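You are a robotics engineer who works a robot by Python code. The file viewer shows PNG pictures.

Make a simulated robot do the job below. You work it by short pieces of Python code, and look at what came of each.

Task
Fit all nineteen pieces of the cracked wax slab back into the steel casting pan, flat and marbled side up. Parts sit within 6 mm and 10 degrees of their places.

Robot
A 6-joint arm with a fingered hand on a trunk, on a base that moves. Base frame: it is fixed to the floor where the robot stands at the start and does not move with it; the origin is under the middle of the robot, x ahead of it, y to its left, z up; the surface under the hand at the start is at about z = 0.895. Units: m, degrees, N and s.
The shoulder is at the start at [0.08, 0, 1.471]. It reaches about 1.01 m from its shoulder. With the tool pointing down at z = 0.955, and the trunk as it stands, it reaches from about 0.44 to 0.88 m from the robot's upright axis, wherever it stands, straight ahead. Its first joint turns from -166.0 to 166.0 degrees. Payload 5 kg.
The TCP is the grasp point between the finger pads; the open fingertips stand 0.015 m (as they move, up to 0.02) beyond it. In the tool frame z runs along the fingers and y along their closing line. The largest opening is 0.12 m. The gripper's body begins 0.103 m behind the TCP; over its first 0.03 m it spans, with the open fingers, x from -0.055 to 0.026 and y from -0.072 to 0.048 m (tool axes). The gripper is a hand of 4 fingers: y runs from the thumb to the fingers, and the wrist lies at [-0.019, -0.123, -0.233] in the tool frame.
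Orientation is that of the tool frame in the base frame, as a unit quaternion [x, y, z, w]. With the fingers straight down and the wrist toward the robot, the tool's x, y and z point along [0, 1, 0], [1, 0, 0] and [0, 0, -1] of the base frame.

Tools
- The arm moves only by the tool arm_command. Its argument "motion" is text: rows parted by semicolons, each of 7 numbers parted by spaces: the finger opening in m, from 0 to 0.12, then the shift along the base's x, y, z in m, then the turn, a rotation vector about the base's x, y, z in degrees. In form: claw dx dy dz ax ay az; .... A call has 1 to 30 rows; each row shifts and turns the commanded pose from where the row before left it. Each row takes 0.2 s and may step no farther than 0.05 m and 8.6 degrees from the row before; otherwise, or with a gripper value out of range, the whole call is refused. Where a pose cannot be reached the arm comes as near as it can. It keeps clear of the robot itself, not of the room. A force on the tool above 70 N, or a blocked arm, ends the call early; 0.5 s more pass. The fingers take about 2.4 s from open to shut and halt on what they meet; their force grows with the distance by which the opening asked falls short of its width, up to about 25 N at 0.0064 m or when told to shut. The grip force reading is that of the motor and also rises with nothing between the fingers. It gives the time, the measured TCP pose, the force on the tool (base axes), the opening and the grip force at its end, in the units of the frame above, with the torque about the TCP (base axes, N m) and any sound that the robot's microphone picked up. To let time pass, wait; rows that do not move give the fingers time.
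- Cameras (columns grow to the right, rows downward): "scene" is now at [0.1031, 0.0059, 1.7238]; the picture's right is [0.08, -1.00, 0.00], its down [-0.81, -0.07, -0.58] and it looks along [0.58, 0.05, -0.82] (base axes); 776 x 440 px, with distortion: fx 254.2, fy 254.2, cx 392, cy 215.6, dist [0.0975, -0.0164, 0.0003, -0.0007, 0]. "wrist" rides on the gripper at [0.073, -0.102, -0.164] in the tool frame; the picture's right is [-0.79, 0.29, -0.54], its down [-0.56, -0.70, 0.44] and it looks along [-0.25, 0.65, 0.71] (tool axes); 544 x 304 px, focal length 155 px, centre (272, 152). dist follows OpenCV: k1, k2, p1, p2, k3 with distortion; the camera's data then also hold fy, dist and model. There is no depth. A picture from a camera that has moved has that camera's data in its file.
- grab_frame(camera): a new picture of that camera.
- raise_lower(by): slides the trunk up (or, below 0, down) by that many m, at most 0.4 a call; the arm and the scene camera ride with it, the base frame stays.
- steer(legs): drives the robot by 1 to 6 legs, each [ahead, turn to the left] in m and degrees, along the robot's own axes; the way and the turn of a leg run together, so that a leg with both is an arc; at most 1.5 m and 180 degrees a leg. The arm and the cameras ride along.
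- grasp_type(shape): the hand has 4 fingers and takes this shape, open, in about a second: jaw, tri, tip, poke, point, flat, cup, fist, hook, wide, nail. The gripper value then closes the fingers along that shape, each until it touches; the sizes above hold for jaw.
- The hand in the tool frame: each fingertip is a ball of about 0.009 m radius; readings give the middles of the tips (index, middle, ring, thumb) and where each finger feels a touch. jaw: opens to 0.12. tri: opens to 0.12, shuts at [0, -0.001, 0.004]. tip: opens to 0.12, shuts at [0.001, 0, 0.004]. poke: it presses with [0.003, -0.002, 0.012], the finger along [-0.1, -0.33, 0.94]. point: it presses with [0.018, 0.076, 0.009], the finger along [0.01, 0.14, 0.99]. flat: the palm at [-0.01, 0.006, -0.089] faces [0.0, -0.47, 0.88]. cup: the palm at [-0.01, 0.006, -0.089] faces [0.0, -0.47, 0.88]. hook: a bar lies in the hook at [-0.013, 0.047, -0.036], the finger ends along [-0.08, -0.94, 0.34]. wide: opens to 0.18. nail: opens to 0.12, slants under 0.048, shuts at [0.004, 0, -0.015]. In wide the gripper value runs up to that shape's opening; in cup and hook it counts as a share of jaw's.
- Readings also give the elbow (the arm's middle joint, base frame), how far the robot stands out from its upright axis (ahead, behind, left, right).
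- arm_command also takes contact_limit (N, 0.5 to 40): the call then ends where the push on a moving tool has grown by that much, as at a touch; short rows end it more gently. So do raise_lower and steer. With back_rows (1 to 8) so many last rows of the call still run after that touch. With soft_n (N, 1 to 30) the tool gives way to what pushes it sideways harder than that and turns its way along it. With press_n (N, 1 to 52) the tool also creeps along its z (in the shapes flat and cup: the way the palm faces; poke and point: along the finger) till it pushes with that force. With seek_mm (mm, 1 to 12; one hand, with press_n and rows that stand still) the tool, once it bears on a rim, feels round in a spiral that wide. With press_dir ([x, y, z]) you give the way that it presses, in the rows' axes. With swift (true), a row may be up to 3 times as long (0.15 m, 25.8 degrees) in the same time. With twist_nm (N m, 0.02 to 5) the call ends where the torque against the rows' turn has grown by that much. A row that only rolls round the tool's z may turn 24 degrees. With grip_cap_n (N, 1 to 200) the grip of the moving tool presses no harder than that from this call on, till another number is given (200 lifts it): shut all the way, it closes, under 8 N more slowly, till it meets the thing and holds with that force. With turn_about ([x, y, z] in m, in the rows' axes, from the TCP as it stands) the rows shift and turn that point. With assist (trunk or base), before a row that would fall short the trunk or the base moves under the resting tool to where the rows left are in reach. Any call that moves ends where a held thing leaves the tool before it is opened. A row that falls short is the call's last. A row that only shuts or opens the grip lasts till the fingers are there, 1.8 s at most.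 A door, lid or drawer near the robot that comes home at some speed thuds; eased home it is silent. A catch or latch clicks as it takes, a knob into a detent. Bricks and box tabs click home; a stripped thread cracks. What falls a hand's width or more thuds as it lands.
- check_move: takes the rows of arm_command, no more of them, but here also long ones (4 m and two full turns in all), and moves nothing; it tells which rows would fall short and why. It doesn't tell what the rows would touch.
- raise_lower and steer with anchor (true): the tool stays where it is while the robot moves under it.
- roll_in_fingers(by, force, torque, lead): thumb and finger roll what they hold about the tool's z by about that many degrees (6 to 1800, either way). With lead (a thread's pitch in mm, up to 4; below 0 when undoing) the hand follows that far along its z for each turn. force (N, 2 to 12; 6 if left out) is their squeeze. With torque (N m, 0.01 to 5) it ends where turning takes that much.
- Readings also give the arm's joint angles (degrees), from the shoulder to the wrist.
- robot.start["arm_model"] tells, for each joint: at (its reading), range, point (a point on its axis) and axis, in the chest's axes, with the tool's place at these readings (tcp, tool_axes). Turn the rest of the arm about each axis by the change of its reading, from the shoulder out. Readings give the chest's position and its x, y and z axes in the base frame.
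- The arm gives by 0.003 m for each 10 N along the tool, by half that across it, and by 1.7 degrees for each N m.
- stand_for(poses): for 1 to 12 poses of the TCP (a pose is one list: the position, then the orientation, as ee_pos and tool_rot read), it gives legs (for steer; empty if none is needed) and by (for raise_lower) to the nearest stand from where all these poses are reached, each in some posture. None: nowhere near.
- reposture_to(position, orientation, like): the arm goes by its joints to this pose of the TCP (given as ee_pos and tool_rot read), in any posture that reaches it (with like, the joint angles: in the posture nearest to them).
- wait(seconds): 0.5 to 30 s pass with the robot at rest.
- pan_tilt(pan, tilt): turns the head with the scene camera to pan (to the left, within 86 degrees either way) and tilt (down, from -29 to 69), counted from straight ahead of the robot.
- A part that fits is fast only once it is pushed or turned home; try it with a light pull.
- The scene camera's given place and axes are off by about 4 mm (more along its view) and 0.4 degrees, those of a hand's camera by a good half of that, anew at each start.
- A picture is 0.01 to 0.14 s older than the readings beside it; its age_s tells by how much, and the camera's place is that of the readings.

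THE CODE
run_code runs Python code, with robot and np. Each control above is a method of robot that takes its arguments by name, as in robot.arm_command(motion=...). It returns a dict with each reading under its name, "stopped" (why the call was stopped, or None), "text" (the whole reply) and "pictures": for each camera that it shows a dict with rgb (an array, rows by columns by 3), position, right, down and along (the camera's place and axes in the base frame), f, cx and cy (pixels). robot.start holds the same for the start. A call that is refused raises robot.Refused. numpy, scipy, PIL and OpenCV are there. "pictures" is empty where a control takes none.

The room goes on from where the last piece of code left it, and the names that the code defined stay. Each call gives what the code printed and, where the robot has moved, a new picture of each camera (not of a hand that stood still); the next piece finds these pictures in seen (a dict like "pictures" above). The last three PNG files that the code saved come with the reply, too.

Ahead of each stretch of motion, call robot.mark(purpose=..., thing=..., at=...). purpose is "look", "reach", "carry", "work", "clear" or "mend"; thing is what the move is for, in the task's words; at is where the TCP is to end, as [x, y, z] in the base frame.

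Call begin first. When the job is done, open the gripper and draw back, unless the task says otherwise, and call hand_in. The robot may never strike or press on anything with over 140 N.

Request:
begin()

```text
The code runs in /workdir/runs/start0.
time_s: 0.0
ee_pos: [0.6916, 0.1801, 1.1137]
tool_rot: [0.707, 0.707, 0.0, 0.001]
force: [0.7, 0.9, -0.4]
torque: [-0.03, -0.01, 0.01]
gripper_width: 0.1196
grip_force: 0.0
shape: jaw
fingertips: [[0.0082, 0.0682, 0.0038], [-0.0147, 0.0682, 0.0051], [-0.0356, 0.0703, -0.0001], [0.0003, -0.069, 0.0019]]
joint angles: [-18.2, 30.7, 0.0, 102.8, -10.9, -97.7, 13.2]
elbow: [0.3087, 0.0739, 1.1399]
trunk travel left (down, up): [-0.75, 0.09]
robot x, y, heading: [-0.0056, 0.0004, -0.1]
stands out: [0.783, 0.296, 0.338, 0.338]
chest position: [0.0005, 0.001, 1.4706]
chest axes: [[1.0, 0.0, -0.0001], [0.0, 1.0, -0.0001], [0.0001, 0.0001, 1.0]]
head pan, tilt: [4.6, 54.7]
at 0 s; pictures: scene, wrist
```

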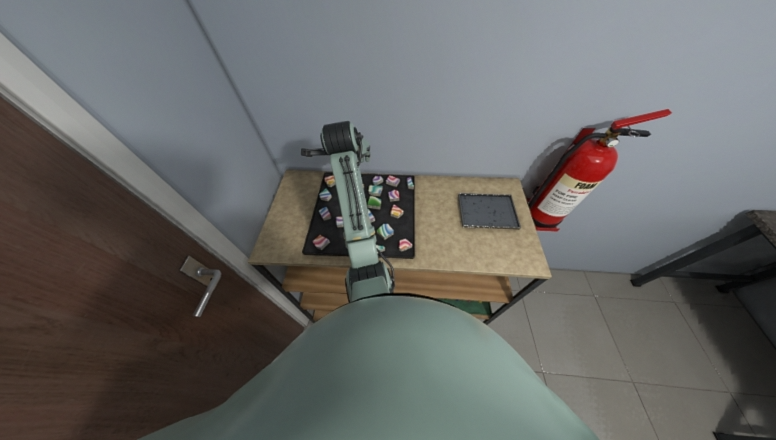

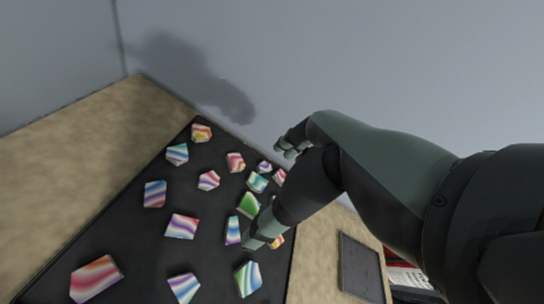

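```python
import cv2, json, time, os
from PIL import Image
print(os.getcwd(), os.listdir('.'))
for k,v in robot.start.items():
    if k=='pictures':
        for c,p in v.items():
            print(c,{kk:(vv.shape if kk=='rgb' else vv) for kk,vv in p.items()})
    else: print(k,v)
print([m for m in dir(robot) if not m.startswith('_')])
def save(a,n,s=1,interp=cv2.INTER_CUBIC):
    a=np.clip(a,0,255).astype(np.uint8)
    if s!=1: a=cv2.resize(a,None,fx=s,fy=s,interpolation=interp)
    Image.fromarray(a).save(n)
sc=robot.start['pictures']['scene']['rgb']; wr=robot.start['pictures']['wrist']['rgb']
save(sc[150:290,280:560],'s.png',5); save(wr,'w.png',3)
```

```text
/workdir/runs/start0 ['now.json', '.link', '.new', '.mark', '.shown', 'printed.txt', 'pics']
stopped None
text time_s: 0.0
ee_pos: [0.6916, 0.1801, 1.1137]
tool_rot: [0.707, 0.707, 0.0, 0.001]
force: [0.7, 0.9, -0.4]
torque: [-0.03, -0.01, 0.01]
gripper_width: 0.1196
grip_force: 0.0
shape: jaw
fingertips: [[0.0082, 0.0682, 0.0038], [-0.0147, 0.0682, 0.0051], [-0.0356, 0.0703, -0.0001], [0.0003, -0.069, 0.0019]]
joint angles: [-18.2, 30.7, 0.0, 102.8, -10.9, -97.7, 13.2]
elbow: [0.3087, 0.0739, 1.1399]
trunk travel left (down, up): [-0.75, 0.09]
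robot x, y, heading: [-0.0056, 0.0004, -0.1]
stands out: [0.783, 0.296, 0.338, 0.338]
chest position: [0.0005, 0.001, 1.4706]
chest axes: [[1.0, 0.0, -0.0001], [0.0, 1.0, -0.0001], [0.0001, 0.0001, 1.0]]
head pan, tilt: [4.6, 54.7]
time_s 0.0
ee_pos [0.6916, 0.1801, 1.1137]
tool_rot [0.707, 0.707, 0.0, 0.001]
force [0.7, 0.9, -0.4]
torque [-0.03, -0.01, 0.01]
gripper_width 0.1196
grip_force 0.0
shape jaw
fingertips [[0.0082, 0.0682, 0.0038], [-0.0147, 0.0682, 0.0051], [-0.0356, 0.0703, -0.0001], [0.0003, -0.069, 0.0019]]
joint angles [-18.2, 30.7, 0.0, 102.8, -10.9, -97.7, 13.2]
elbow [0.3087, 0.0739, 1.1399]
trunk travel left (down, up) [-0.75, 0.09]
robot x, y, heading [-0.0056, 0.0004, -0.1]
stands out [0.783, 0.296, 0.338, 0.338]
chest position [0.0005, 0.001, 1.4706]
chest axes [[1.0, 0.0, -0.0001], [0.0, 1.0, -0.0001], [0.0001, 0.0001, 1.0]]
head pan, tilt [4.6, 54.7]
scene {'position': array([0.1031, 0.0059, 1.7238]), 'right': array([ 7.970e-02, -9.968e-01,  1.000e-04]), 'down': array([-0.8131, -0.065 , -0.5784]), 'along': array([ 0.5766,  0.0461, -0.8157]), 'f': 254.2, 'cx': 392.0, 'cy': 215.6, 'fy': 254.2, 'dist': array([ 0.0975, -0.0164,  0.0003, -0.0007,  0.    ]), 'model': 'radial', 'age_s': 0.052, 'rgb': (440, 776, 3)}
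wrist {'position': array([0.5895, 0.2552, 1.2764]), 'right': array([ 0.2879, -0.7893,  0.5424]), 'down': array([-0.701 , -0.5596, -0.4422]), 'along': array([ 0.6525, -0.2529, -0.7144]), 'f': 155.2, 'cx': 272.0, 'cy': 152.0, 'age_s': 0.037, 'rgb': (304, 544, 3)}
arm_model {'at': [-18.21, 30.68, 0.0, 102.8, -10.93, -97.75, 13.24], 'range': [[-164.0, 164.0], [-66.0, 124.0], [0.0, 0.0], [2.0, 147.0], [-164.0, 164.0], [-115.0, 115.0], [-172.0, 172.0]], 'point': [[0.0798, -0.0001, 0.1051], [0.0799, -0.0001, 0.0001], [0.1391, 0.0194, -0.105], [0.3089, 0.0753, -0.3303], [0.4091, 0.1083, -0.2835], [0.5684, 0.1607, -0.1244], [0.6105, 0.1607, -0.1803]], 'axis': [[0.0001, 0.0001, -1.0], [0.3126, -0.9499, 0.0], [0.0, 0.0, 0.0], [0.3126, -0.9499, 0.0], [0.6892, 0.2268, 0.6882], [0.1829, -0.9735, 0.1376], [0.6018, 0.0002, -0.7986]], 'slides': [False, False, False, False, False, False, False], 'tcp': [0.6913, 0.1802, -0.3574], 'tool_axes': [[-0.0001, 1.0, 0.0002], [1.0, 0.0001, 0.0], [0.0, 0.0002, -1.0]]}
['Refused', 'start']
at 0 s; pictures: s.png, w.png
```

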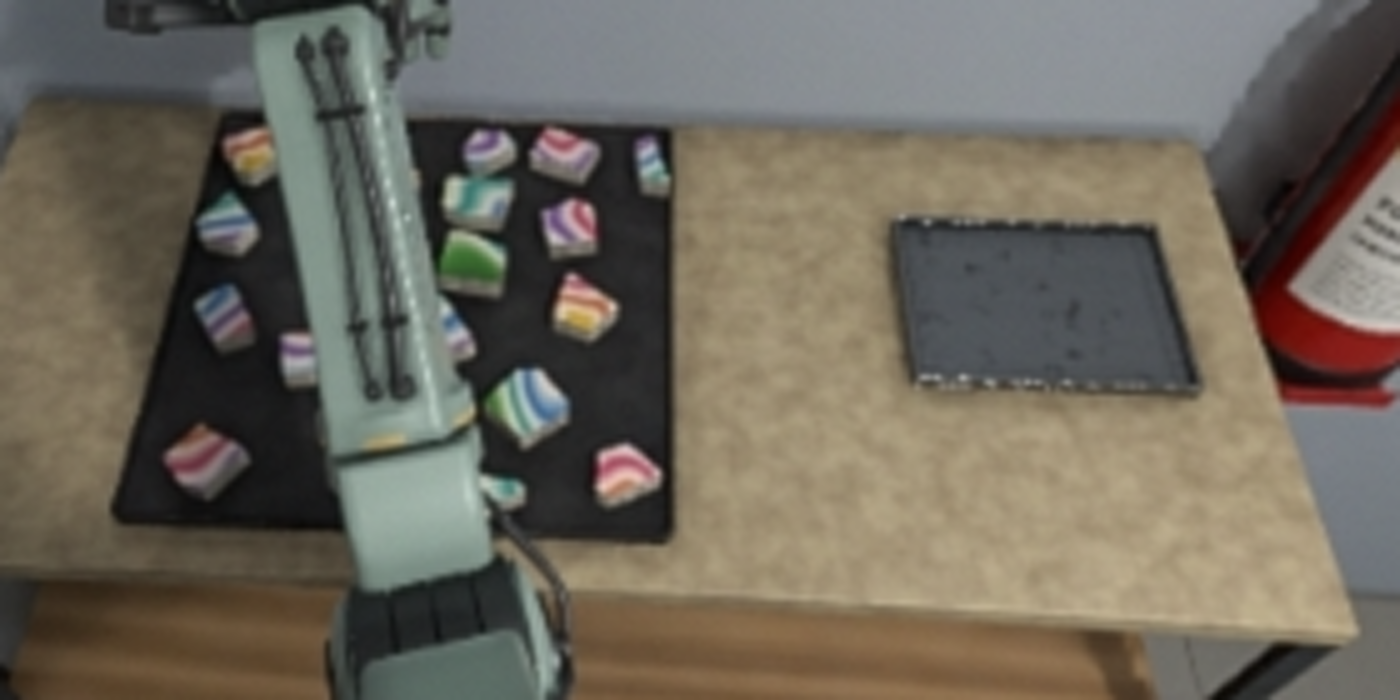

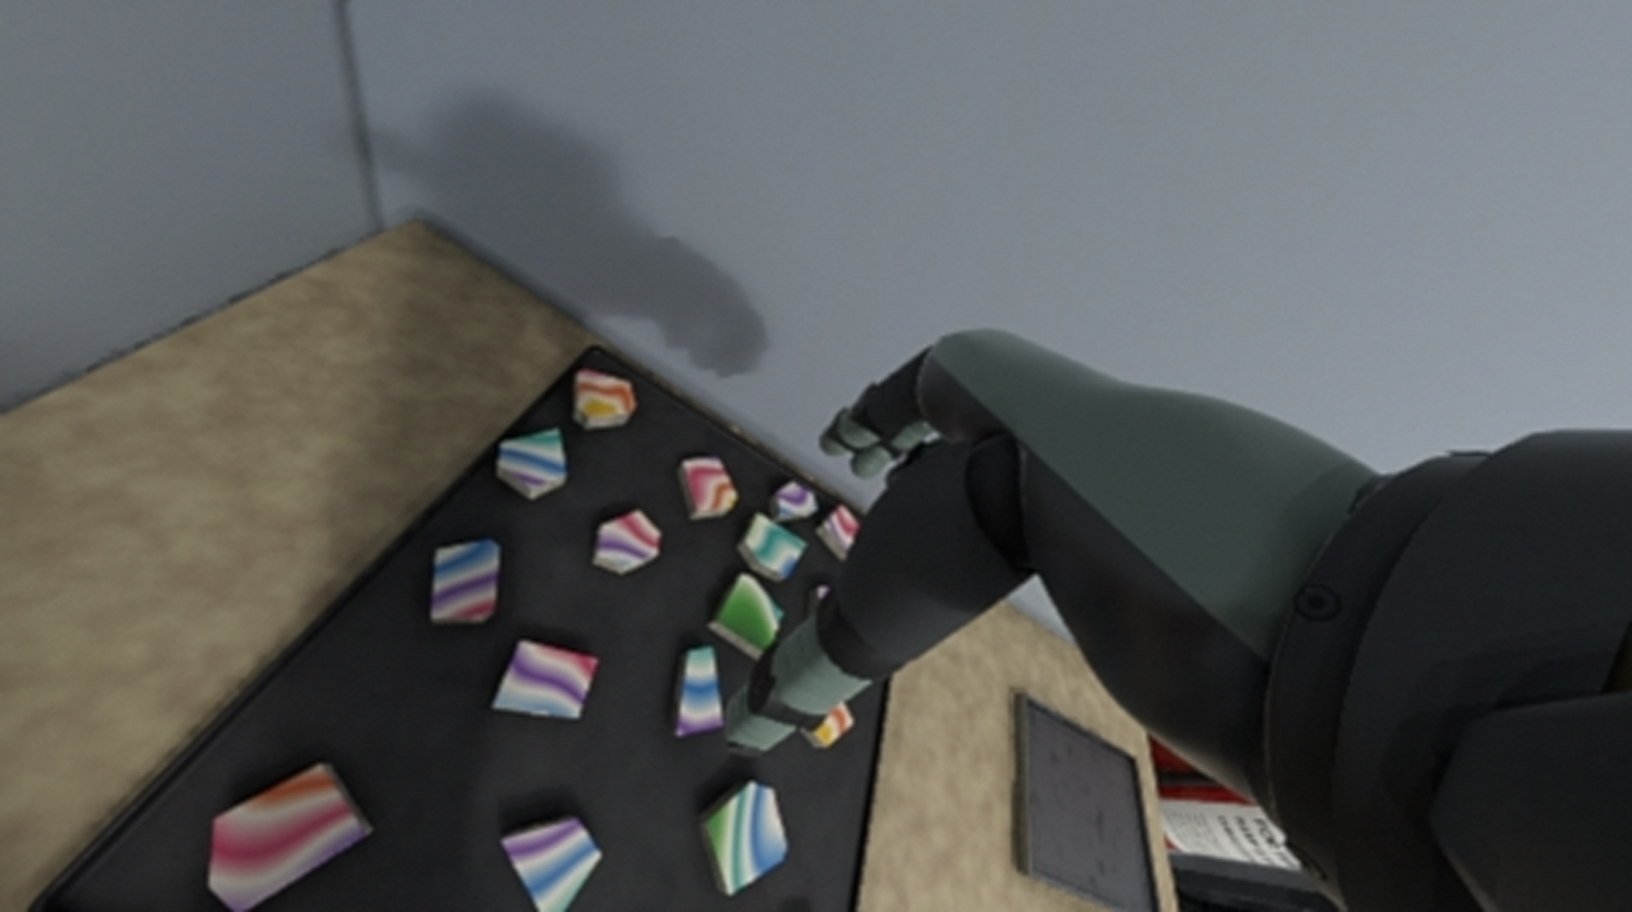

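```python
from scipy.spatial.transform import Rotation as Rot
import pickle
def camR(p):
    R=np.array([p['right'],p['down'],p['along']],float)
    u,_,vt=np.linalg.svd(R); return u@vt
def proj(p,P):
    P=np.asarray(P,float); q=(P-np.asarray(p['position']))@camR(p).T
    z=np.where(q[...,2]>1e-4,q[...,2],1e-4)
    x=q[...,0]/z; y=q[...,1]/z
    if 'dist' in p and p['dist'] is not None:
        k1,k2,p1,p2,k3=p['dist']; r2=x*x+y*y; g=1+k1*r2+k2*r2*r2+k3*r2**3
        x,y=x*g+2*p1*x*y+p2*(r2+2*x*x), y*g+p1*(r2+2*y*y)+2*p2*x*y
    return np.stack([p['f']*x+p['cx'],p.get('fy',p['f'])*y+p['cy']],-1)
def ray(p,uv):
    uv=np.asarray(uv,float); x=(uv[...,0]-p['cx'])/p['f']; y=(uv[...,1]-p['cy'])/p.get('fy',p['f'])
    if 'dist' in p and p['dist'] is not None:
        k1,k2,p1,p2,k3=p['dist']; x0,y0=x.copy(),y.copy()
        for _ in range(20):
            r2=x*x+y*y; g=1+k1*r2+k2*r2*r2+k3*r2**3
            x,y=(x0-(2*p1*x*y+p2*(r2+2*x*x)))/g,(y0-(p1*(r2+2*y*y)+2*p2*x*y))/g
    return np.stack([x,y,np.ones_like(x)],-1)@camR(p)
def back(p,uv,z):
    d=ray(p,uv); o=np.asarray(p['position']); t=(z-o[2])/d[...,2]; return o+d*t[...,None]
def ortho(p,z,x0,x1,y0,y1,res=0.0005,img=None):
    # picture up = +x, picture left = +y
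    xs=np.arange(x1,x0,-res); ys=np.arange(y1,y0,-res)
    X,Y=np.meshgrid(xs,ys,indexing='ij'); uv=proj(p,np.stack([X,Y,np.full_like(X,z)],-1)).astype(np.float32)
    return cv2.remap((p['rgb'] if img is None else img).astype(np.float32),uv[...,0],uv[...,1],cv2.INTER_CUBIC)
def grid(im,x0,x1,y0,y1,res,step=0.05):
    im=np.clip(im,0,255).astype(np.uint8).copy()
    for x in np.arange(np.ceil(x0/step)*step,x1,step):
        r=int(round((x1-x)/res)); cv2.line(im,(0,r),(12,r),(255,255,0),1); cv2.putText(im,'%.2f'%x,(14,r+4),0,0.4,(255,255,0),1)
    for y in np.arange(np.ceil(y0/step)*step,y1,step):
        c=int(round((y1-y)/res)); cv2.line(im,(c,0),(c,12),(255,255,0),1); cv2.putText(im,'%.2f'%y,(c-14,24),0,0.4,(255,255,0),1)
    return im
def grab(cam,n=6):
    fs=[robot.grab_frame(camera=cam)['pictures'][cam] for _ in range(n)]
    p=dict(fs[-1]); p['rgb']=np.mean([f['rgb'].astype(np.float32) for f in fs],0); p['sd']=float(np.std([f['rgb'].astype(np.float32) for f in fs],0).mean()); return p
r=robot.grab_frame(camera='wrist'); print(r.keys(), r['text'])
S0=grab('scene',8); W0=grab('wrist',8); print(S0['sd'],W0['sd'])
B=(0.42,0.95,-0.5,0.55)
save(grid(ortho(S0,0.895,*B,res=0.0007),*B,0.0007),'s.png')
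save(grid(ortho(W0,0.895,*B,res=0.0007),*B,0.0007),'w.png')
```

```text
dict_keys(['stopped', 'text', 'taken', 'pictures']) taken
0.6908885836601257 6.160449504852295
at 0 s; pictures: s.png, w.png
```

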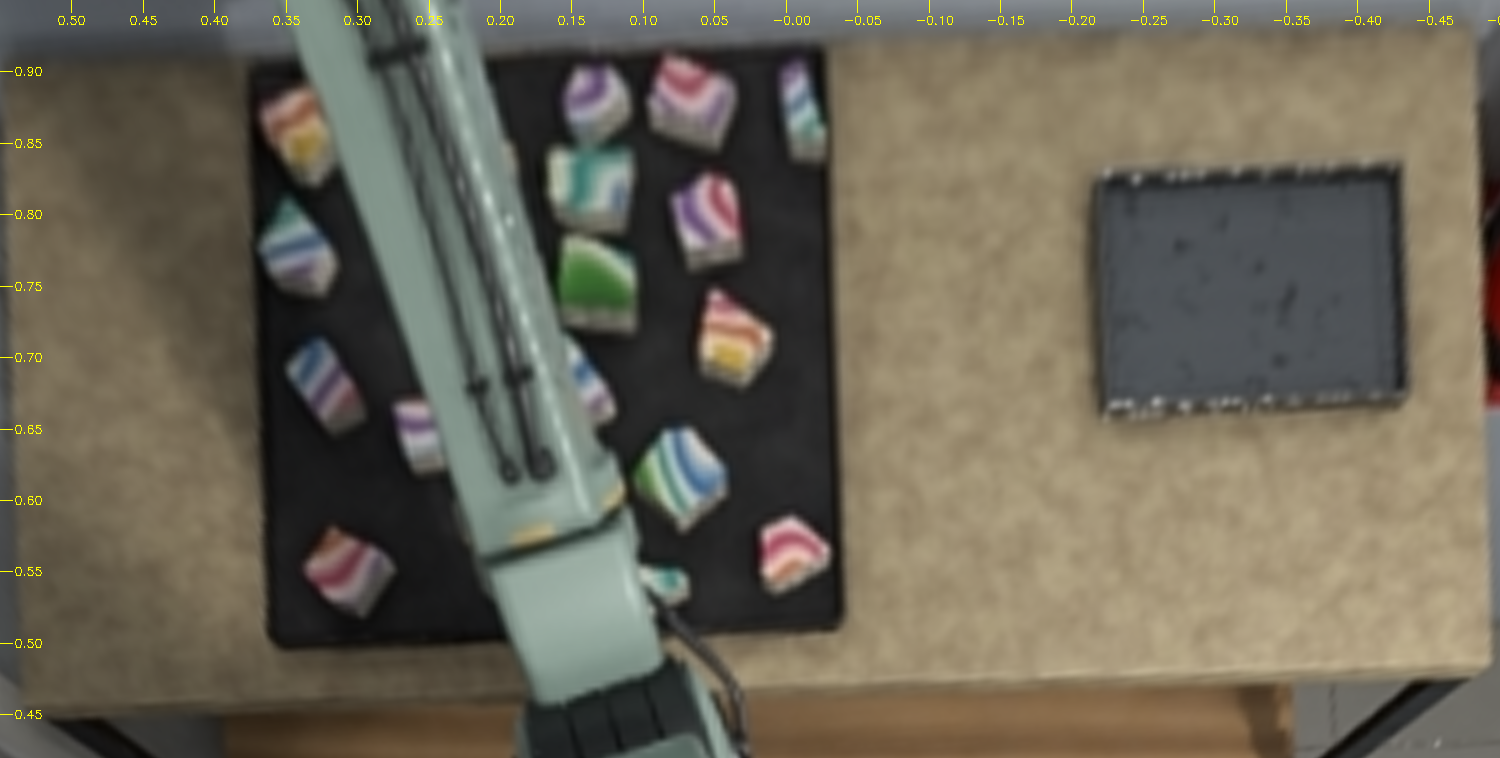

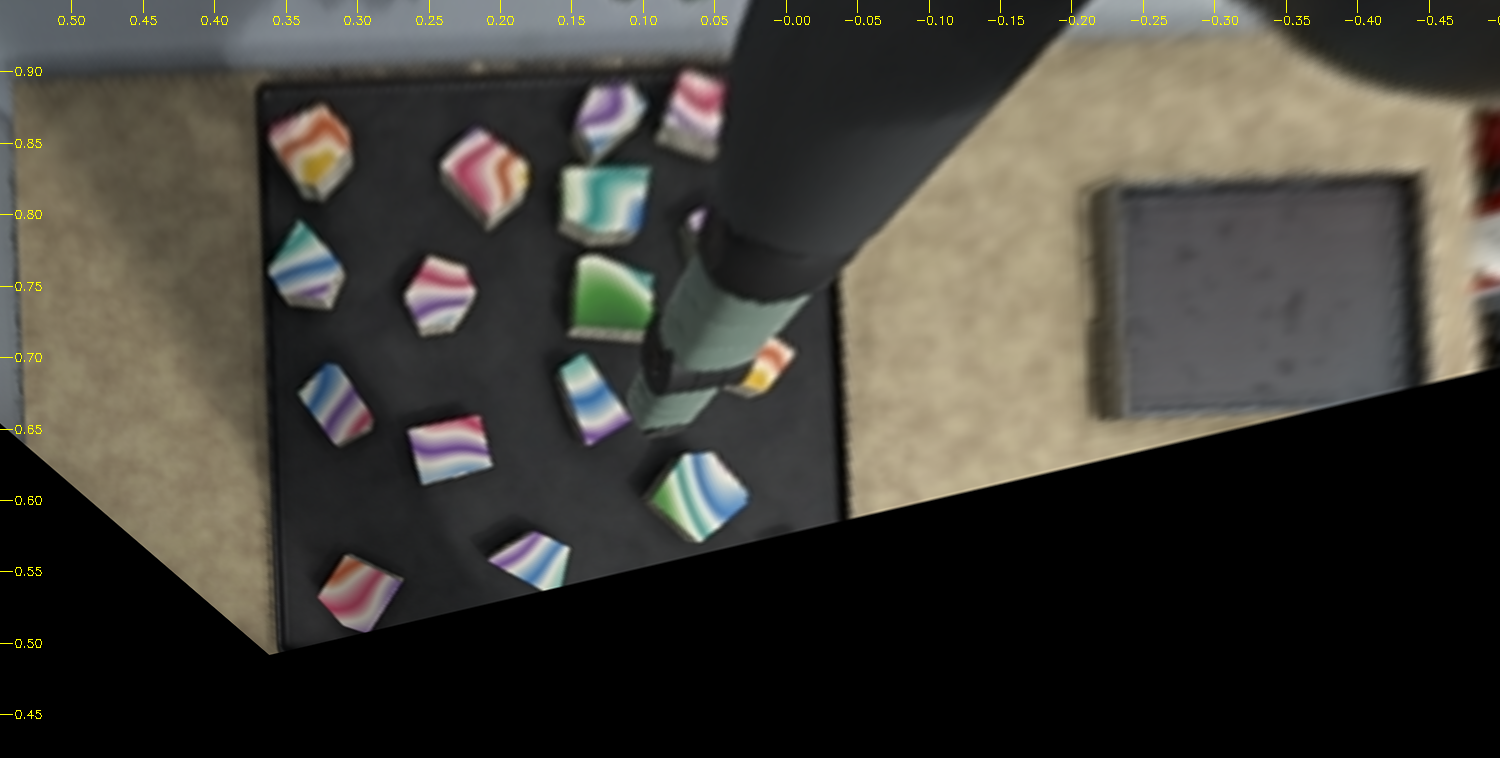

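```python
AM=robot.start['arm_model']
JI=[0,1,3,4,5,6]
A_at=np.array(AM['at']); A_pt=np.array(AM['point']); A_ax=np.array(AM['axis']); A_rg=np.array(AM['range'])
A_tcp=np.array(AM['tcp']); A_R=np.array(AM['tool_axes']).T
u,_,vt=np.linalg.svd(A_R); A_R=u@vt
def fk(q):
    R=np.eye(3); t=np.zeros(3); pts=[]; axs=[]
    for i in JI:
        a=A_ax[i]/np.linalg.norm(A_ax[i]); pts.append(R@A_pt[i]+t); axs.append(R@a)
        Ri=Rot.from_rotvec(a*np.radians(q[i]-A_at[i])).as_matrix(); ti=A_pt[i]-Ri@A_pt[i]
        t=R@ti+t; R=R@Ri
    return R@A_tcp+t,R@A_R,np.array(pts),np.array(axs)
R0=np.array([[0,1,0],[1,0,0],[0,0,-1.]]).T
def Ryaw(y): return Rot.from_euler('z',y,degrees=True).as_matrix()@R0
def ik(p,R,q0=None,it=60):
    q=np.array(A_at if q0 is None else q0,float)
    for _ in range(it):
        t,Rr,pts,axs=fk(q); e=np.r_[p-t,0.3*Rot.from_matrix(R@Rr.T).as_rotvec()]
        if np.linalg.norm(e)<1e-5: break
        J=np.vstack([np.cross(axs,t-pts).T,0.3*axs.T])
        d=np.degrees(np.linalg.solve(J.T@J+1e-5*np.eye(6),J.T@e)); d*=min(1,15/np.abs(d).max())
        q[JI]+=d; q=np.clip(q,A_rg[:,0],A_rg[:,1])
    return q,np.linalg.norm(e)
def yawrange(P,chest):
    p=np.array(P)-chest; out=[]
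    q0,e=ik(p,Ryaw(0))
    if e>1e-3: return None
    minel=9
    for s in (-1,1):
        q=q0; y=0
        while abs(y)<180:
            q2,e=ik(p,Ryaw(y+5*s),q,25)
            if e>1e-3: break
            q=q2;y+=5*s; minel=min(minel,fk(q)[2][2][2]+chest[2])
        out.append(y)
    return out+[round(minel,2)]
pts=[(0.84,0.33),(0.535,0.30),(0.87,0.06),(0.70,0.15),(0.555,0.0),(0.80,-0.24),(0.80,-0.41),(0.68,-0.24),(0.68,-0.41)]
for bx in (0,0.06,0.11):
  for cz in (1.40,1.47,1.55):
    print(bx,cz,[yawrange((x,y,0.915),np.array([bx,0,cz])) for x,y in pts])
fs=[robot.grab_frame(camera='wrist')['pictures']['wrist']['rgb'] for _ in range(6)]
print([f.mean((0,1)).round(1) for f in fs])
save(np.vstack([np.hstack(fs[:3]),np.hstack(fs[3:])]),'w.png')
```

```text
0 1.4 [None, [-50, 130, np.float64(1.01)], [-45, 35, np.float64(1.15)], [-115, 120, np.float64(1.04)], [-75, 80, np.float64(0.99)], [-85, 30, np.float64(1.12)], None, [-145, 80, np.float64(1.04)], [-120, 30, np.float64(1.09)]]
0 1.47 [None, [-75, 170, np.float64(1.07)], [-25, 15, np.float64(1.24)], [-95, 105, np.float64(1.1)], [-95, 100, np.float64(1.06)], [-70, 15, np.float64(1.19)], None, [-130, 65, np.float64(1.1)], [-105, 15, np.float64(1.15)]]
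0 1.55 [None, [-105, 155, np.float64(1.15)], None, [-75, 85, np.float64(1.18)], [-125, 150, np.float64(1.14)], None, None, [-110, 45, np.float64(1.18)], None]
0.06 1.4 [[-35, 70, np.float64(1.13)], [-40, 120, np.float64(1.0)], [-75, 65, np.float64(1.09)], [-80, 125, np.float64(1.02)], [-70, 70, np.float64(0.99)], [-115, 55, np.float64(1.07)], [-90, 10, np.float64(1.13)], [-120, 95, np.float64(1.02)], [-145, 50, np.float64(1.06)]]
0.06 1.47 [[-20, 50, np.float64(1.21)], [-60, 140, np.float64(1.06)], [-60, 55, np.float64(1.16)], [-130, 145, np.float64(1.08)], [-85, 90, np.float64(1.06)], [-100, 45, np.float64(1.14)], None, [-160, 95, np.float64(1.08)], [-130, 35, np.float64(1.12)]]
0.06 1.55 [None, [-130, 180, np.float64(1.14)], [-35, 30, np.float64(1.26)], [-105, 115, np.float64(1.16)], [-110, 120, np.float64(1.14)], [-80, 20, np.float64(1.22)], None, [-135, 70, np.float64(1.16)], [-110, 15, np.float64(1.2)]]
0.11 1.4 [[-55, 90, np.float64(1.09)], [-35, 120, np.float64(0.99)], [-100, 90, np.float64(1.06)], [-65, 105, np.float64(1.0)], [-65, 65, np.float64(0.99)], [-140, 75, np.float64(1.05)], [-115, 30, np.float64(1.1)], [-110, 70, np.float64(1.01)], [-165, 70, np.float64(1.04)]]
0.11 1.47 [[-40, 75, np.float64(1.16)], [-50, 135, np.float64(1.06)], [-85, 75, np.float64(1.12)], [-85, 135, np.float64(1.07)], [-80, 85, np.float64(1.06)], [-125, 65, np.float64(1.11)], [-100, 15, np.float64(1.16)], [-135, 110, np.float64(1.07)], [-150, 55, np.float64(1.1)]]
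0.11 1.55 [[-15, 55, np.float64(1.25)], [-75, 175, np.float64(1.14)], [-65, 55, np.float64(1.21)], [-135, 150, np.float64(1.15)], [-105, 110, np.float64(1.14)], [-105, 40, np.float64(1.19)], None, [-165, 95, np.float64(1.15)], [-130, 30, np.float64(1.18)]]
[array([ 98. , 100.3,  99. ]), array([104.8, 107.2, 105.9]), array([88.9, 91. , 89.9]), array([105.4, 107.8, 106.5]), array([102.5, 104.8, 103.5]), array([96.6, 98.8, 97.6])]
at 0 s; pictures: w.png
```

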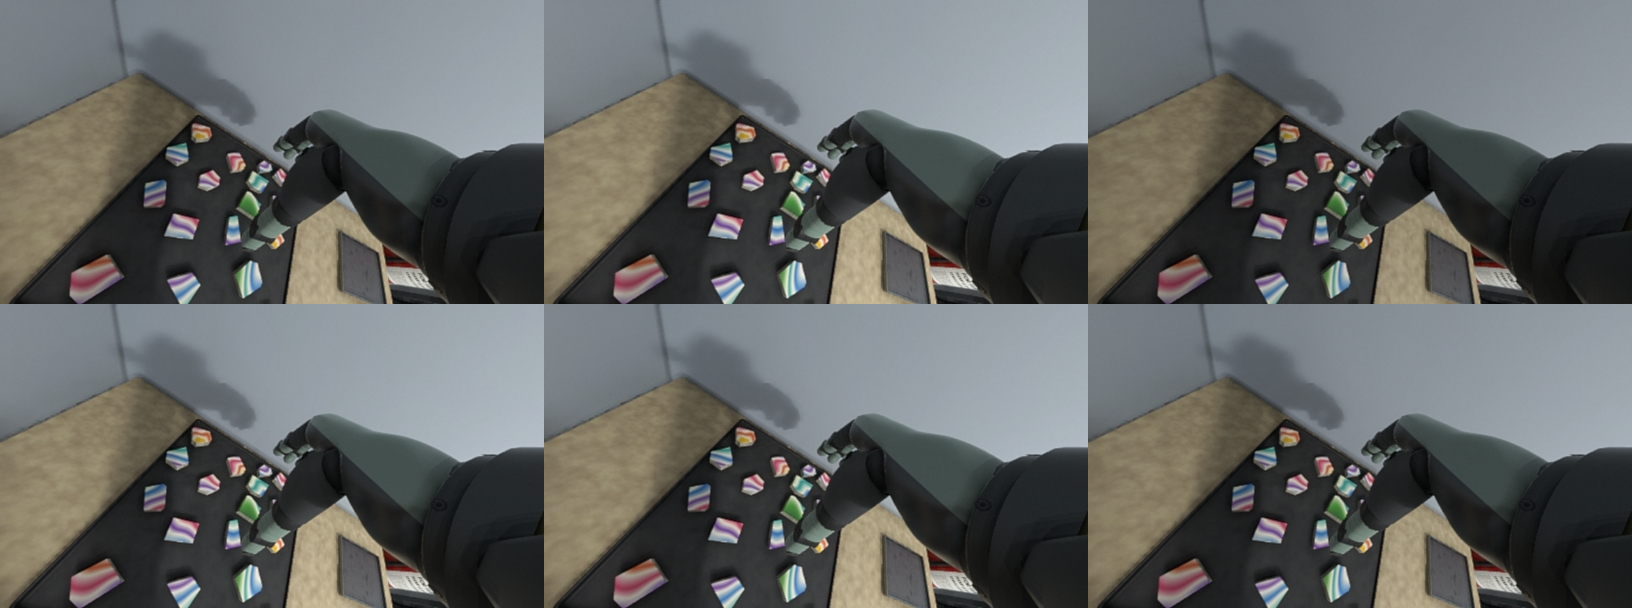

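```python
from scipy.spatial.transform import Slerp
ST={'r':robot.start}
def rec(r):
    ST['r']=r; return r
def pose():
    r=ST['r']; return np.array(r['ee_pos'],float),Rot.from_quat(r['tool_rot']).as_matrix()
def yawof(R): return float(np.degrees(np.arctan2(R[1,1],R[0,1])))
def brief(r=None):
    r=r or ST['r']; R=Rot.from_quat(r['tool_rot']).as_matrix()
    print('t',r['time_s'],'pos',r['ee_pos'],'yaw %.1f'%yawof(R),'tilt',np.degrees(R[:2,2]).round(1),'F',r['force'],'w',r['gripper_width'],'gf',r['grip_force'],'stop',r['stopped'],'chest',r['chest position'],'q',r['joint angles'])
CMD={'p':np.array(robot.start['ee_pos'],float),'yaw':0.0,'w':0.12}
def path_rows(wps,w1=None,vmax=0.045,amax=8.0,ease=True,blend=0.03,wspan=(0,1)):
    # wps: list of (x,y,z,yaw); a smoothed polyline from the commanded pose
    P=np.array([np.r_[CMD['p'],CMD['yaw']]]+[list(w) for w in wps],float)
    sc=np.array([1,1,1,vmax/amax])
    def cost(d): return np.maximum(np.linalg.norm(d[...,:3],axis=-1)/vmax,np.abs(d[...,3])/amax)
    pts=[P[0]]
    for i in range(1,len(P)-1):
        a,b,c=P[i-1],P[i],P[i+1]; la=np.linalg.norm((b-a)*sc); lc=np.linalg.norm((c-b)*sc)
        if la<1e-9 or lc<1e-9: pts.append(b); continue
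        s=b+(a-b)*min(0.5,blend/la); e=b+(c-b)*min(0.5,blend/lc)
        for t in np.linspace(0,1,9): pts.append((1-t)**2*s+2*t*(1-t)*b+t*t*e)
    pts.append(P[-1]); pts=np.array(pts)
    L=np.r_[0,np.cumsum(cost(np.diff(pts,axis=0)))]; T=L[-1]
    if T<1e-9: return [np.r_[CMD['w'] if w1 is None else w1,np.zeros(6)]],P[-1]
    n=max(1,int(np.ceil(T)))
    while True:
        v=np.ones(n)
        if ease and n>=3: v[0]=0.55; v[-1]=0.4
        if ease and n>=5: v[-2]=0.8
        if T/v.sum()<=1.0001: break
        n+=1
    s=np.r_[0,np.cumsum(v)]/v.sum()*T
    Q=np.stack([np.interp(s,L,pts[:,k]) for k in range(4)],1); D=np.diff(Q,axis=0)
    w=CMD['w'] if w1 is None else w1
    return [np.r_[w,d[:3],0,0,d[3]] for d in D],P[-1]
def fmt(rows): return '; '.join(' '.join('%.5f'%v for v in r) for r in rows)
def go(wps,w=None,check=True,extra=None,**kw):
    pk={k:kw.pop(k) for k in ('vmax','amax','ease','blend') if k in kw}
    rows,end=path_rows(wps,w,**pk)
    if extra: rows=rows+extra
    assert len(rows)<=30,len(rows)
    if check:
        c=robot.check_move(motion=fmt(rows))
        ST['chk']=c
        if 'short' in c['text'] and 'no row' not in c['text'].lower() and 'none' not in c['text'].lower():
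            print('CHECK:',c['text']); raise RuntimeError('falls short')
    r=rec(robot.arm_command(motion=fmt(rows),**kw))
    CMD['p']=end[:3].copy(); CMD['yaw']=float(end[3]); CMD['w']=rows[-1][0]
    return r
rows,end=path_rows([(0.59,0.19,0.975,30)],0.06)
print(robot.check_move(motion=fmt(rows)))
```

```text
{'stopped': None, 'text': 'every row is in reach\nfingertips at the last pose, as now bent (base frame): [[0.645, 0.231, 0.97], [0.656, 0.213, 0.969], [0.667, 0.193, 0.974], [0.53, 0.156, 0.972]]', 'every row is in reach': '', 'fingertips at the last pose, as now bent (base frame)': [[0.645, 0.231, 0.97], [0.656, 0.213, 0.969], [0.667, 0.193, 0.974], [0.53, 0.156, 0.972]], 'pictures': {}}
at 0 s; pictures: scene, wrist
```

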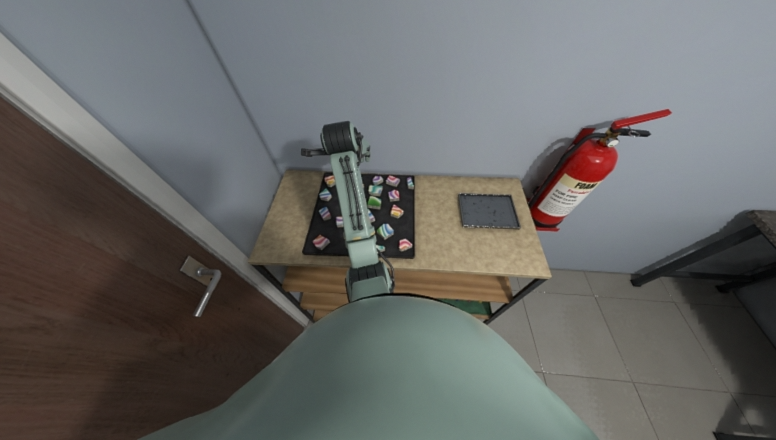

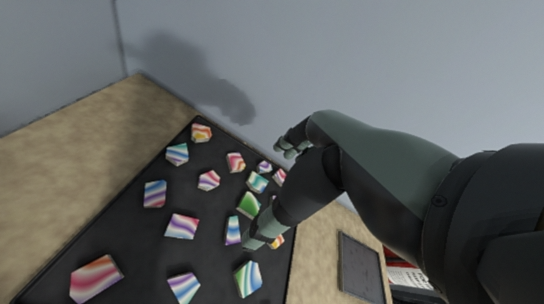

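```python
def go(wps,w=None,check=True,extra=None,**kw):
    pk={k:kw.pop(k) for k in ('vmax','amax','ease','blend') if k in kw}
    rows,end=path_rows(wps,w,**pk)
    if extra: rows=rows+extra
    assert len(rows)<=30,len(rows)
    if check:
        c=robot.check_move(motion=fmt(rows)); ST['chk']=c
        if 'every row is in reach' not in c['text']:
            print('CHECK:',c['text']); raise RuntimeError('falls short')
    r=rec(robot.arm_command(motion=fmt(rows),**kw))
    CMD['p']=end[:3].copy(); CMD['yaw']=float(end[3]); CMD['w']=rows[-1][0]
    return r
V={}
def snap(name,n=6,scene=True):
    p=grab('wrist',n); p['ee']=np.array(ST['r']['ee_pos']); p['rot']=np.array(ST['r']['tool_rot']); p['tips']=ST['r'].get('fingertips'); p['w']=ST['r']['gripper_width']; V[name]=p
    if scene: V['S'+name]=grab('scene',4)
    return p
W0['ee']=np.array(robot.start['ee_pos']); W0['rot']=np.array(robot.start['tool_rot']); V['0']=W0; V['S0']=S0
robot.mark(purpose='look',thing='pieces of the wax slab',at=[0.59,0.19,0.975])
r=rec(robot.grasp_type(shape='tip')); print(r['text'])
r=go([(0.59,0.19,0.975,30)],0.06); print(r['text'])
p=snap('1'); save(p['rgb'],'w.png',3)
B=(0.42,0.95,-0.1,0.45)
save(grid(ortho(p,0.912,*B,res=0.0005),*B,0.0005),'o.png')
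```

```text
time_s: 0.9
ee_pos: [0.6915, 0.1801, 1.1139]
tool_rot: [0.707, 0.707, 0.0, 0.001]
force: [0.1, -0.1, 0.3]
torque: [0.02, -0.01, 0.01]
gripper_width: 0.1159
grip_force: 0.0
shape: tip
fingertips: [[-0.0006, 0.0639, 0.005], [-0.0127, -0.0043, -0.05], [-0.0336, -0.0089, -0.0635], [-0.0001, -0.0702, 0.0018]]
joint angles: [-18.2, 30.7, 0.0, 102.8, -11.0, -97.8, 13.3]
elbow: [0.3087, 0.0739, 1.1399]
trunk travel left (down, up): [-0.75, 0.09]
robot x, y, heading: [-0.0056, 0.0004, -0.1]
stands out: [0.768, 0.296, 0.338, 0.338]
chest position: [0.0004, 0.001, 1.4706]
chest axes: [[1.0, 0.0, 0.0], [0.0, 1.0, -0.0001], [0.0, 0.0001, 1.0]]
head pan, tilt: [4.6, 54.7]
time_s: 2.6
ee_pos: [0.5884, 0.19, 0.9754]
tool_rot: [0.499, 0.867, -0.001, 0.001]
force: [0.2, -0.6, -0.4]
torque: [-0.04, 0.02, 0.02]
gripper_width: 0.0582
grip_force: 0.1
shape: tip
fingertips: [[-0.0002, 0.0394, 0.0048], [-0.0115, -0.0042, -0.0566], [-0.0327, -0.0077, -0.0654], [0.0004, -0.0395, 0.0031]]
joint angles: [-15.2, 10.3, 0.0, 108.7, 9.0, -83.0, -13.3]
elbow: [0.1865, 0.0302, 1.0761]
joints allow a turn about the tool's z of: [100.0, -90.0]
trunk travel left (down, up): [-0.75, 0.09]
robot x, y, heading: [-0.0056, 0.0004, -0.1]
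stands out: [0.653, 0.296, 0.338, 0.338]
chest position: [0.0004, 0.0009, 1.4706]
chest axes: [[1.0, 0.0, 0.0], [0.0, 1.0, 0.0], [0.0, 0.0, 1.0]]
head pan, tilt: [4.6, 54.7]
at 3 s; pictures: scene, wrist, w.png, o.png
```

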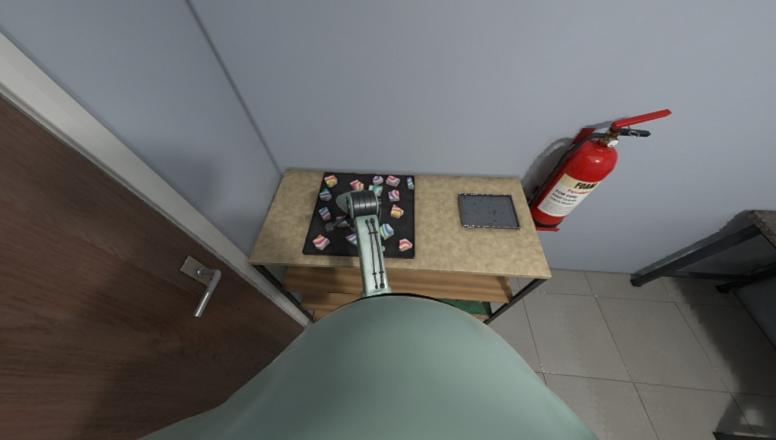

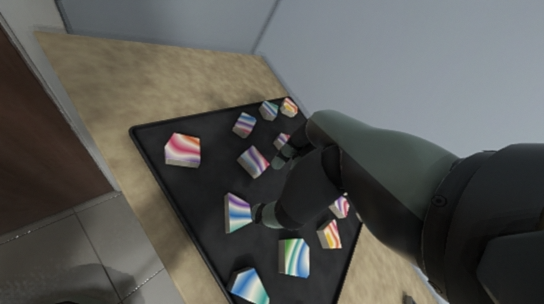

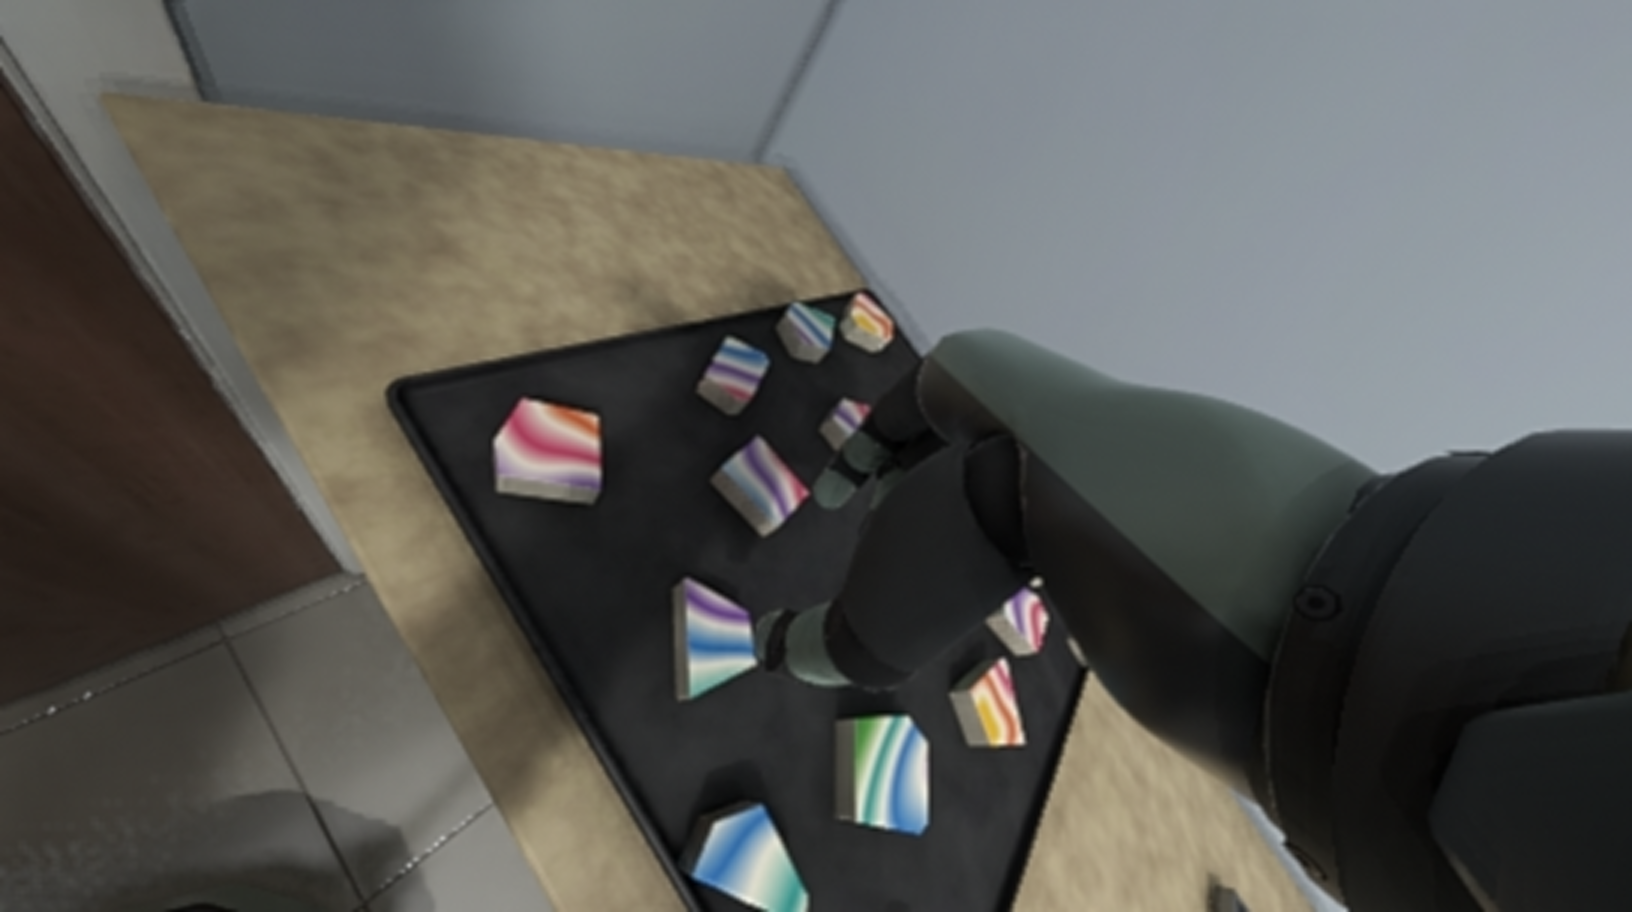

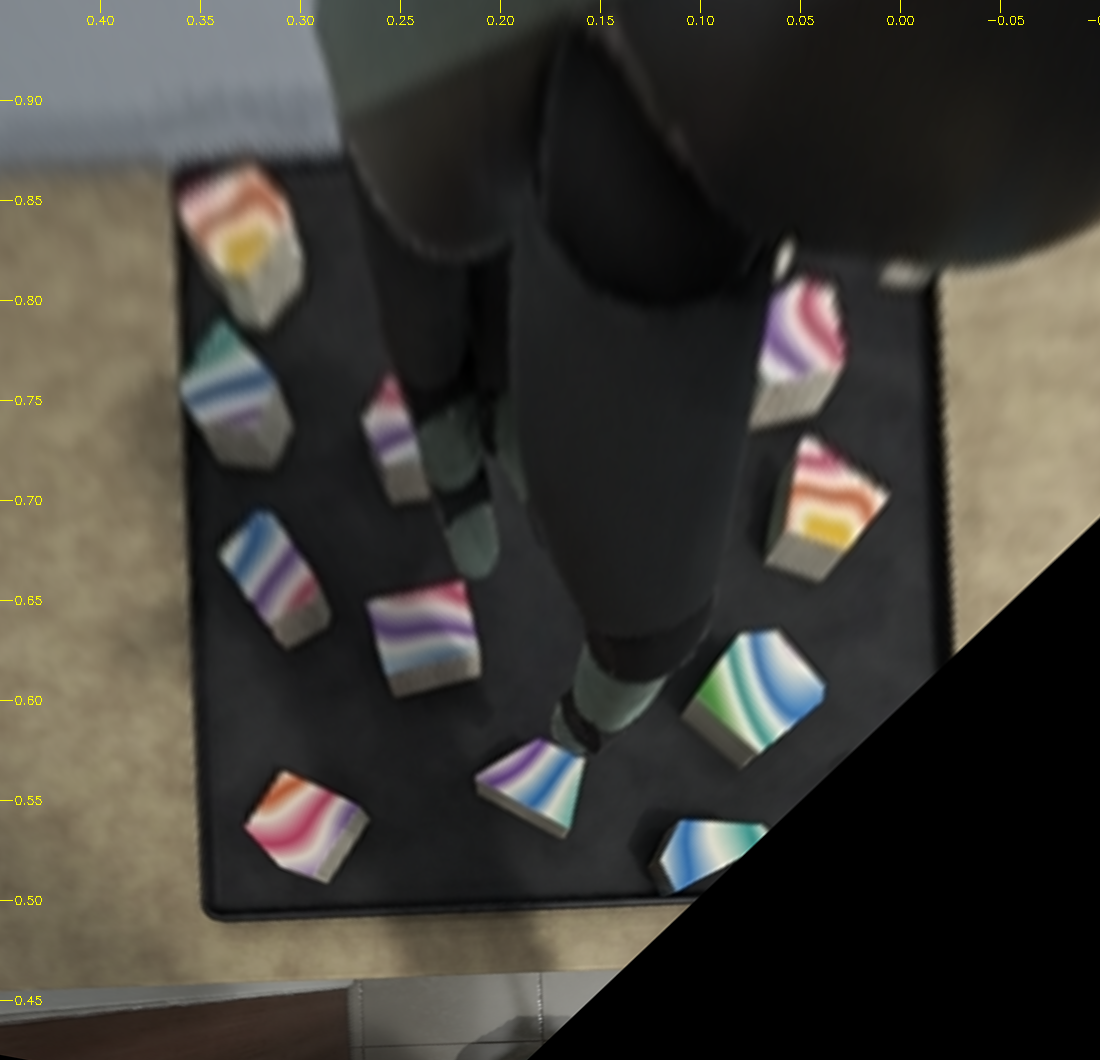

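```python
p=V['1']
save(p['rgb'][240:304,0:180]*2.2,'w.png',8)
for uv in [(66,301.5),(80,303.5),(55,303.5)]:
    print(uv,[back(p,np.array(uv,float),z).round(3).tolist() for z in (0.0,0.1,0.2,0.3,0.4)])
def tri(obs):
    A=np.zeros((3,3)); b=np.zeros(3)
    for p,uv in obs:
        d=ray(p,np.array(uv,float)); d/=np.linalg.norm(d); M=np.eye(3)-np.outer(d,d); A+=M; b+=M@p['position']
    X=np.linalg.solve(A,b); return X.round(4),[ (proj(p,X)-uv).round(1) for p,uv in obs]
# table corners
print('table FL',tri([(V['1'],(102/3,94/3)),(V['S0'],(248,263))]))
print('table BL',tri([(V['1'],(783/3,165/3)),(V['0'],(418/3,220/3))]))
print('piece7 corner',tri([(V['1'],(808/3,493/3)),(V['0'],(598/3,659/3))]))
print('piece8 corner',tri([(V['1'],(687/3,577/3)),(V['0'],(502/3,838/3))]))
print('tray corner',tri([(V['1'],(868/3,289/3)),(V['0'],(595/3,345/3))]))
print(V['1']['position'])
save(V['S1']['rgb'][150:330,230:570],'s.png',4)
```

```text
(66, 301.5) [[0.17, 0.21, 0.0], [0.196, 0.209, 0.1], [0.221, 0.208, 0.2], [0.247, 0.208, 0.3], [0.273, 0.207, 0.4]]
(80, 303.5) [[0.197, 0.173, 0.0], [0.22, 0.175, 0.1], [0.244, 0.178, 0.2], [0.267, 0.181, 0.3], [0.291, 0.183, 0.4]]
(55, 303.5) [[0.147, 0.226, 0.0], [0.175, 0.224, 0.1], [0.202, 0.222, 0.2], [0.23, 0.22, 0.3], [0.258, 0.218, 0.4]]
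table FL (array([0.4538, 0.5347, 0.8859]), [array([ 0.4, -0.5]), array([0.1, 0.2])])
table BL (array([0.8913, 0.538 , 0.8972]), [array([0.6, 0.6]), array([-1.3, -0.5])])
piece7 corner (array([0.6549, 0.2167, 0.917 ]), [array([0.4, 0.3]), array([-0.5, -0.1])])
piece8 corner (array([0.5603, 0.211 , 0.9177]), [array([0.3, 0.2]), array([-0.3,  0. ])])
tray corner (array([0.8842, 0.3676, 0.9014]), [array([0.5, 0.5]), array([-0.8, -0.3])])
[0.4639 0.2026 1.1386]
at 3 s; pictures: w.png, s.png
```

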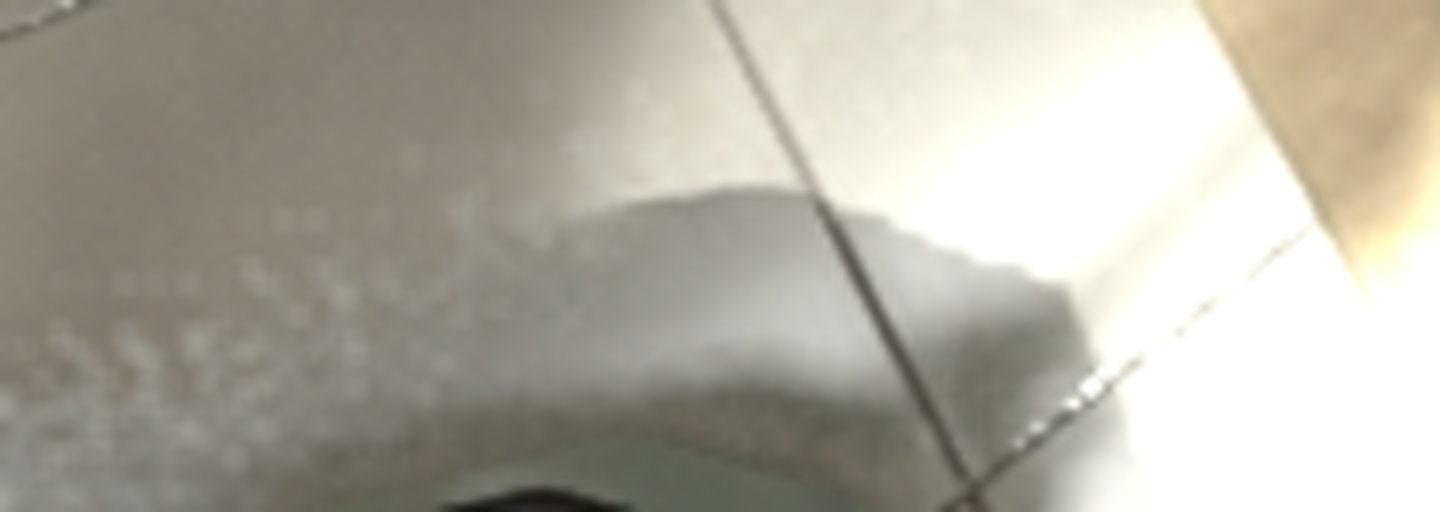

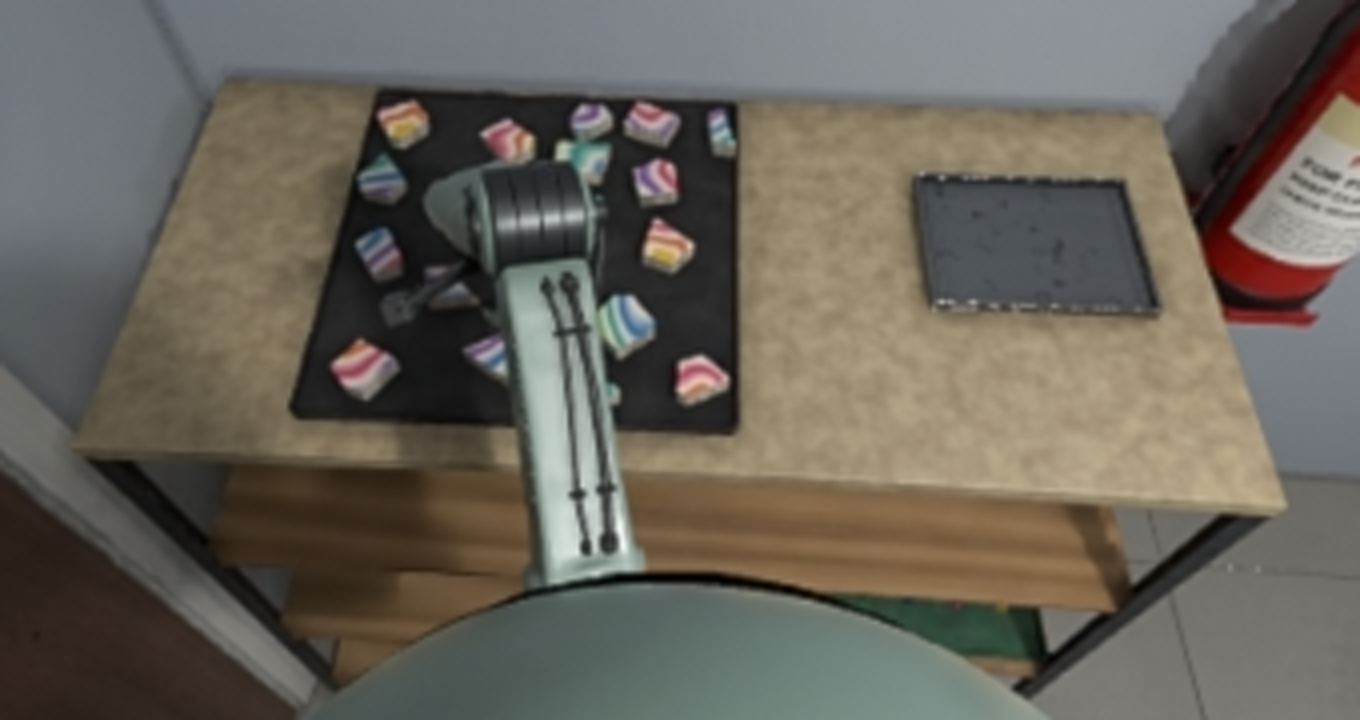

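```python
p=V['1']
for uv in [(82,295),(95,299),(107,303.5),(60,299)]:
    print(uv,[back(p,np.array(uv,float),z).round(3).tolist() for z in (0.1,0.2,0.3,0.4)])
robot.mark(purpose='reach',thing='pieces of the wax slab',at=[0.70,0.19,0.975])
r=rec(robot.steer(legs=[[0.11,0]])); print(r['text'])
def sync():
    P,R=pose(); CMD['p']=P.copy(); CMD['yaw']=yawof(R)
sync()
p=snap('2'); save(p['rgb'],'w.png',3)
B=(0.42,0.95,-0.1,0.45)
save(grid(ortho(p,0.917,*B,res=0.0005),*B,0.0005),'o.png')
```

```text
(82, 295) [[0.231, 0.198, 0.1], [0.254, 0.198, 0.2], [0.276, 0.199, 0.3], [0.298, 0.199, 0.4]]
(95, 299) [[0.254, 0.158, 0.1], [0.274, 0.162, 0.2], [0.294, 0.167, 0.3], [0.315, 0.171, 0.4]]
(107, 303.5) [[0.275, 0.118, 0.1], [0.293, 0.126, 0.2], [0.311, 0.134, 0.3], [0.329, 0.142, 0.4]]
(60, 299) [[0.187, 0.228, 0.1], [0.213, 0.226, 0.2], [0.24, 0.223, 0.3], [0.267, 0.221, 0.4]]
time_s: 4.0
ee_pos: [0.6955, 0.1902, 0.9763]
tool_rot: [0.5, 0.866, 0.0, 0.001]
force: [-0.4, 0.2, -0.9]
torque: [0.01, -0.06, -0.03]
gripper_width: 0.0591
grip_force: 0.1
shape: tip
fingertips: [[-0.0002, 0.0394, 0.0048], [-0.0115, -0.0042, -0.0566], [-0.0327, -0.0088, -0.0656], [0.0004, -0.0395, 0.0031]]
joint angles: [-15.1, 10.3, 0.0, 108.6, 9.0, -83.1, -13.2]
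elbow: [0.297, 0.0324, 1.0744]
trunk travel left (down, up): [-0.75, 0.09]
robot x, y, heading: [0.1093, 0.0013, -0.1]
stands out: [0.651, 0.296, 0.338, 0.338]
chest position: [0.1055, 0.0005, 1.4712]
chest axes: [[1.0, 0.0, 0.0021], [0.0, 1.0, 0.0], [-0.0021, 0.0, 1.0]]
head pan, tilt: [4.6, 54.7]
at 4 s; pictures: scene, wrist, w.png, o.png
```

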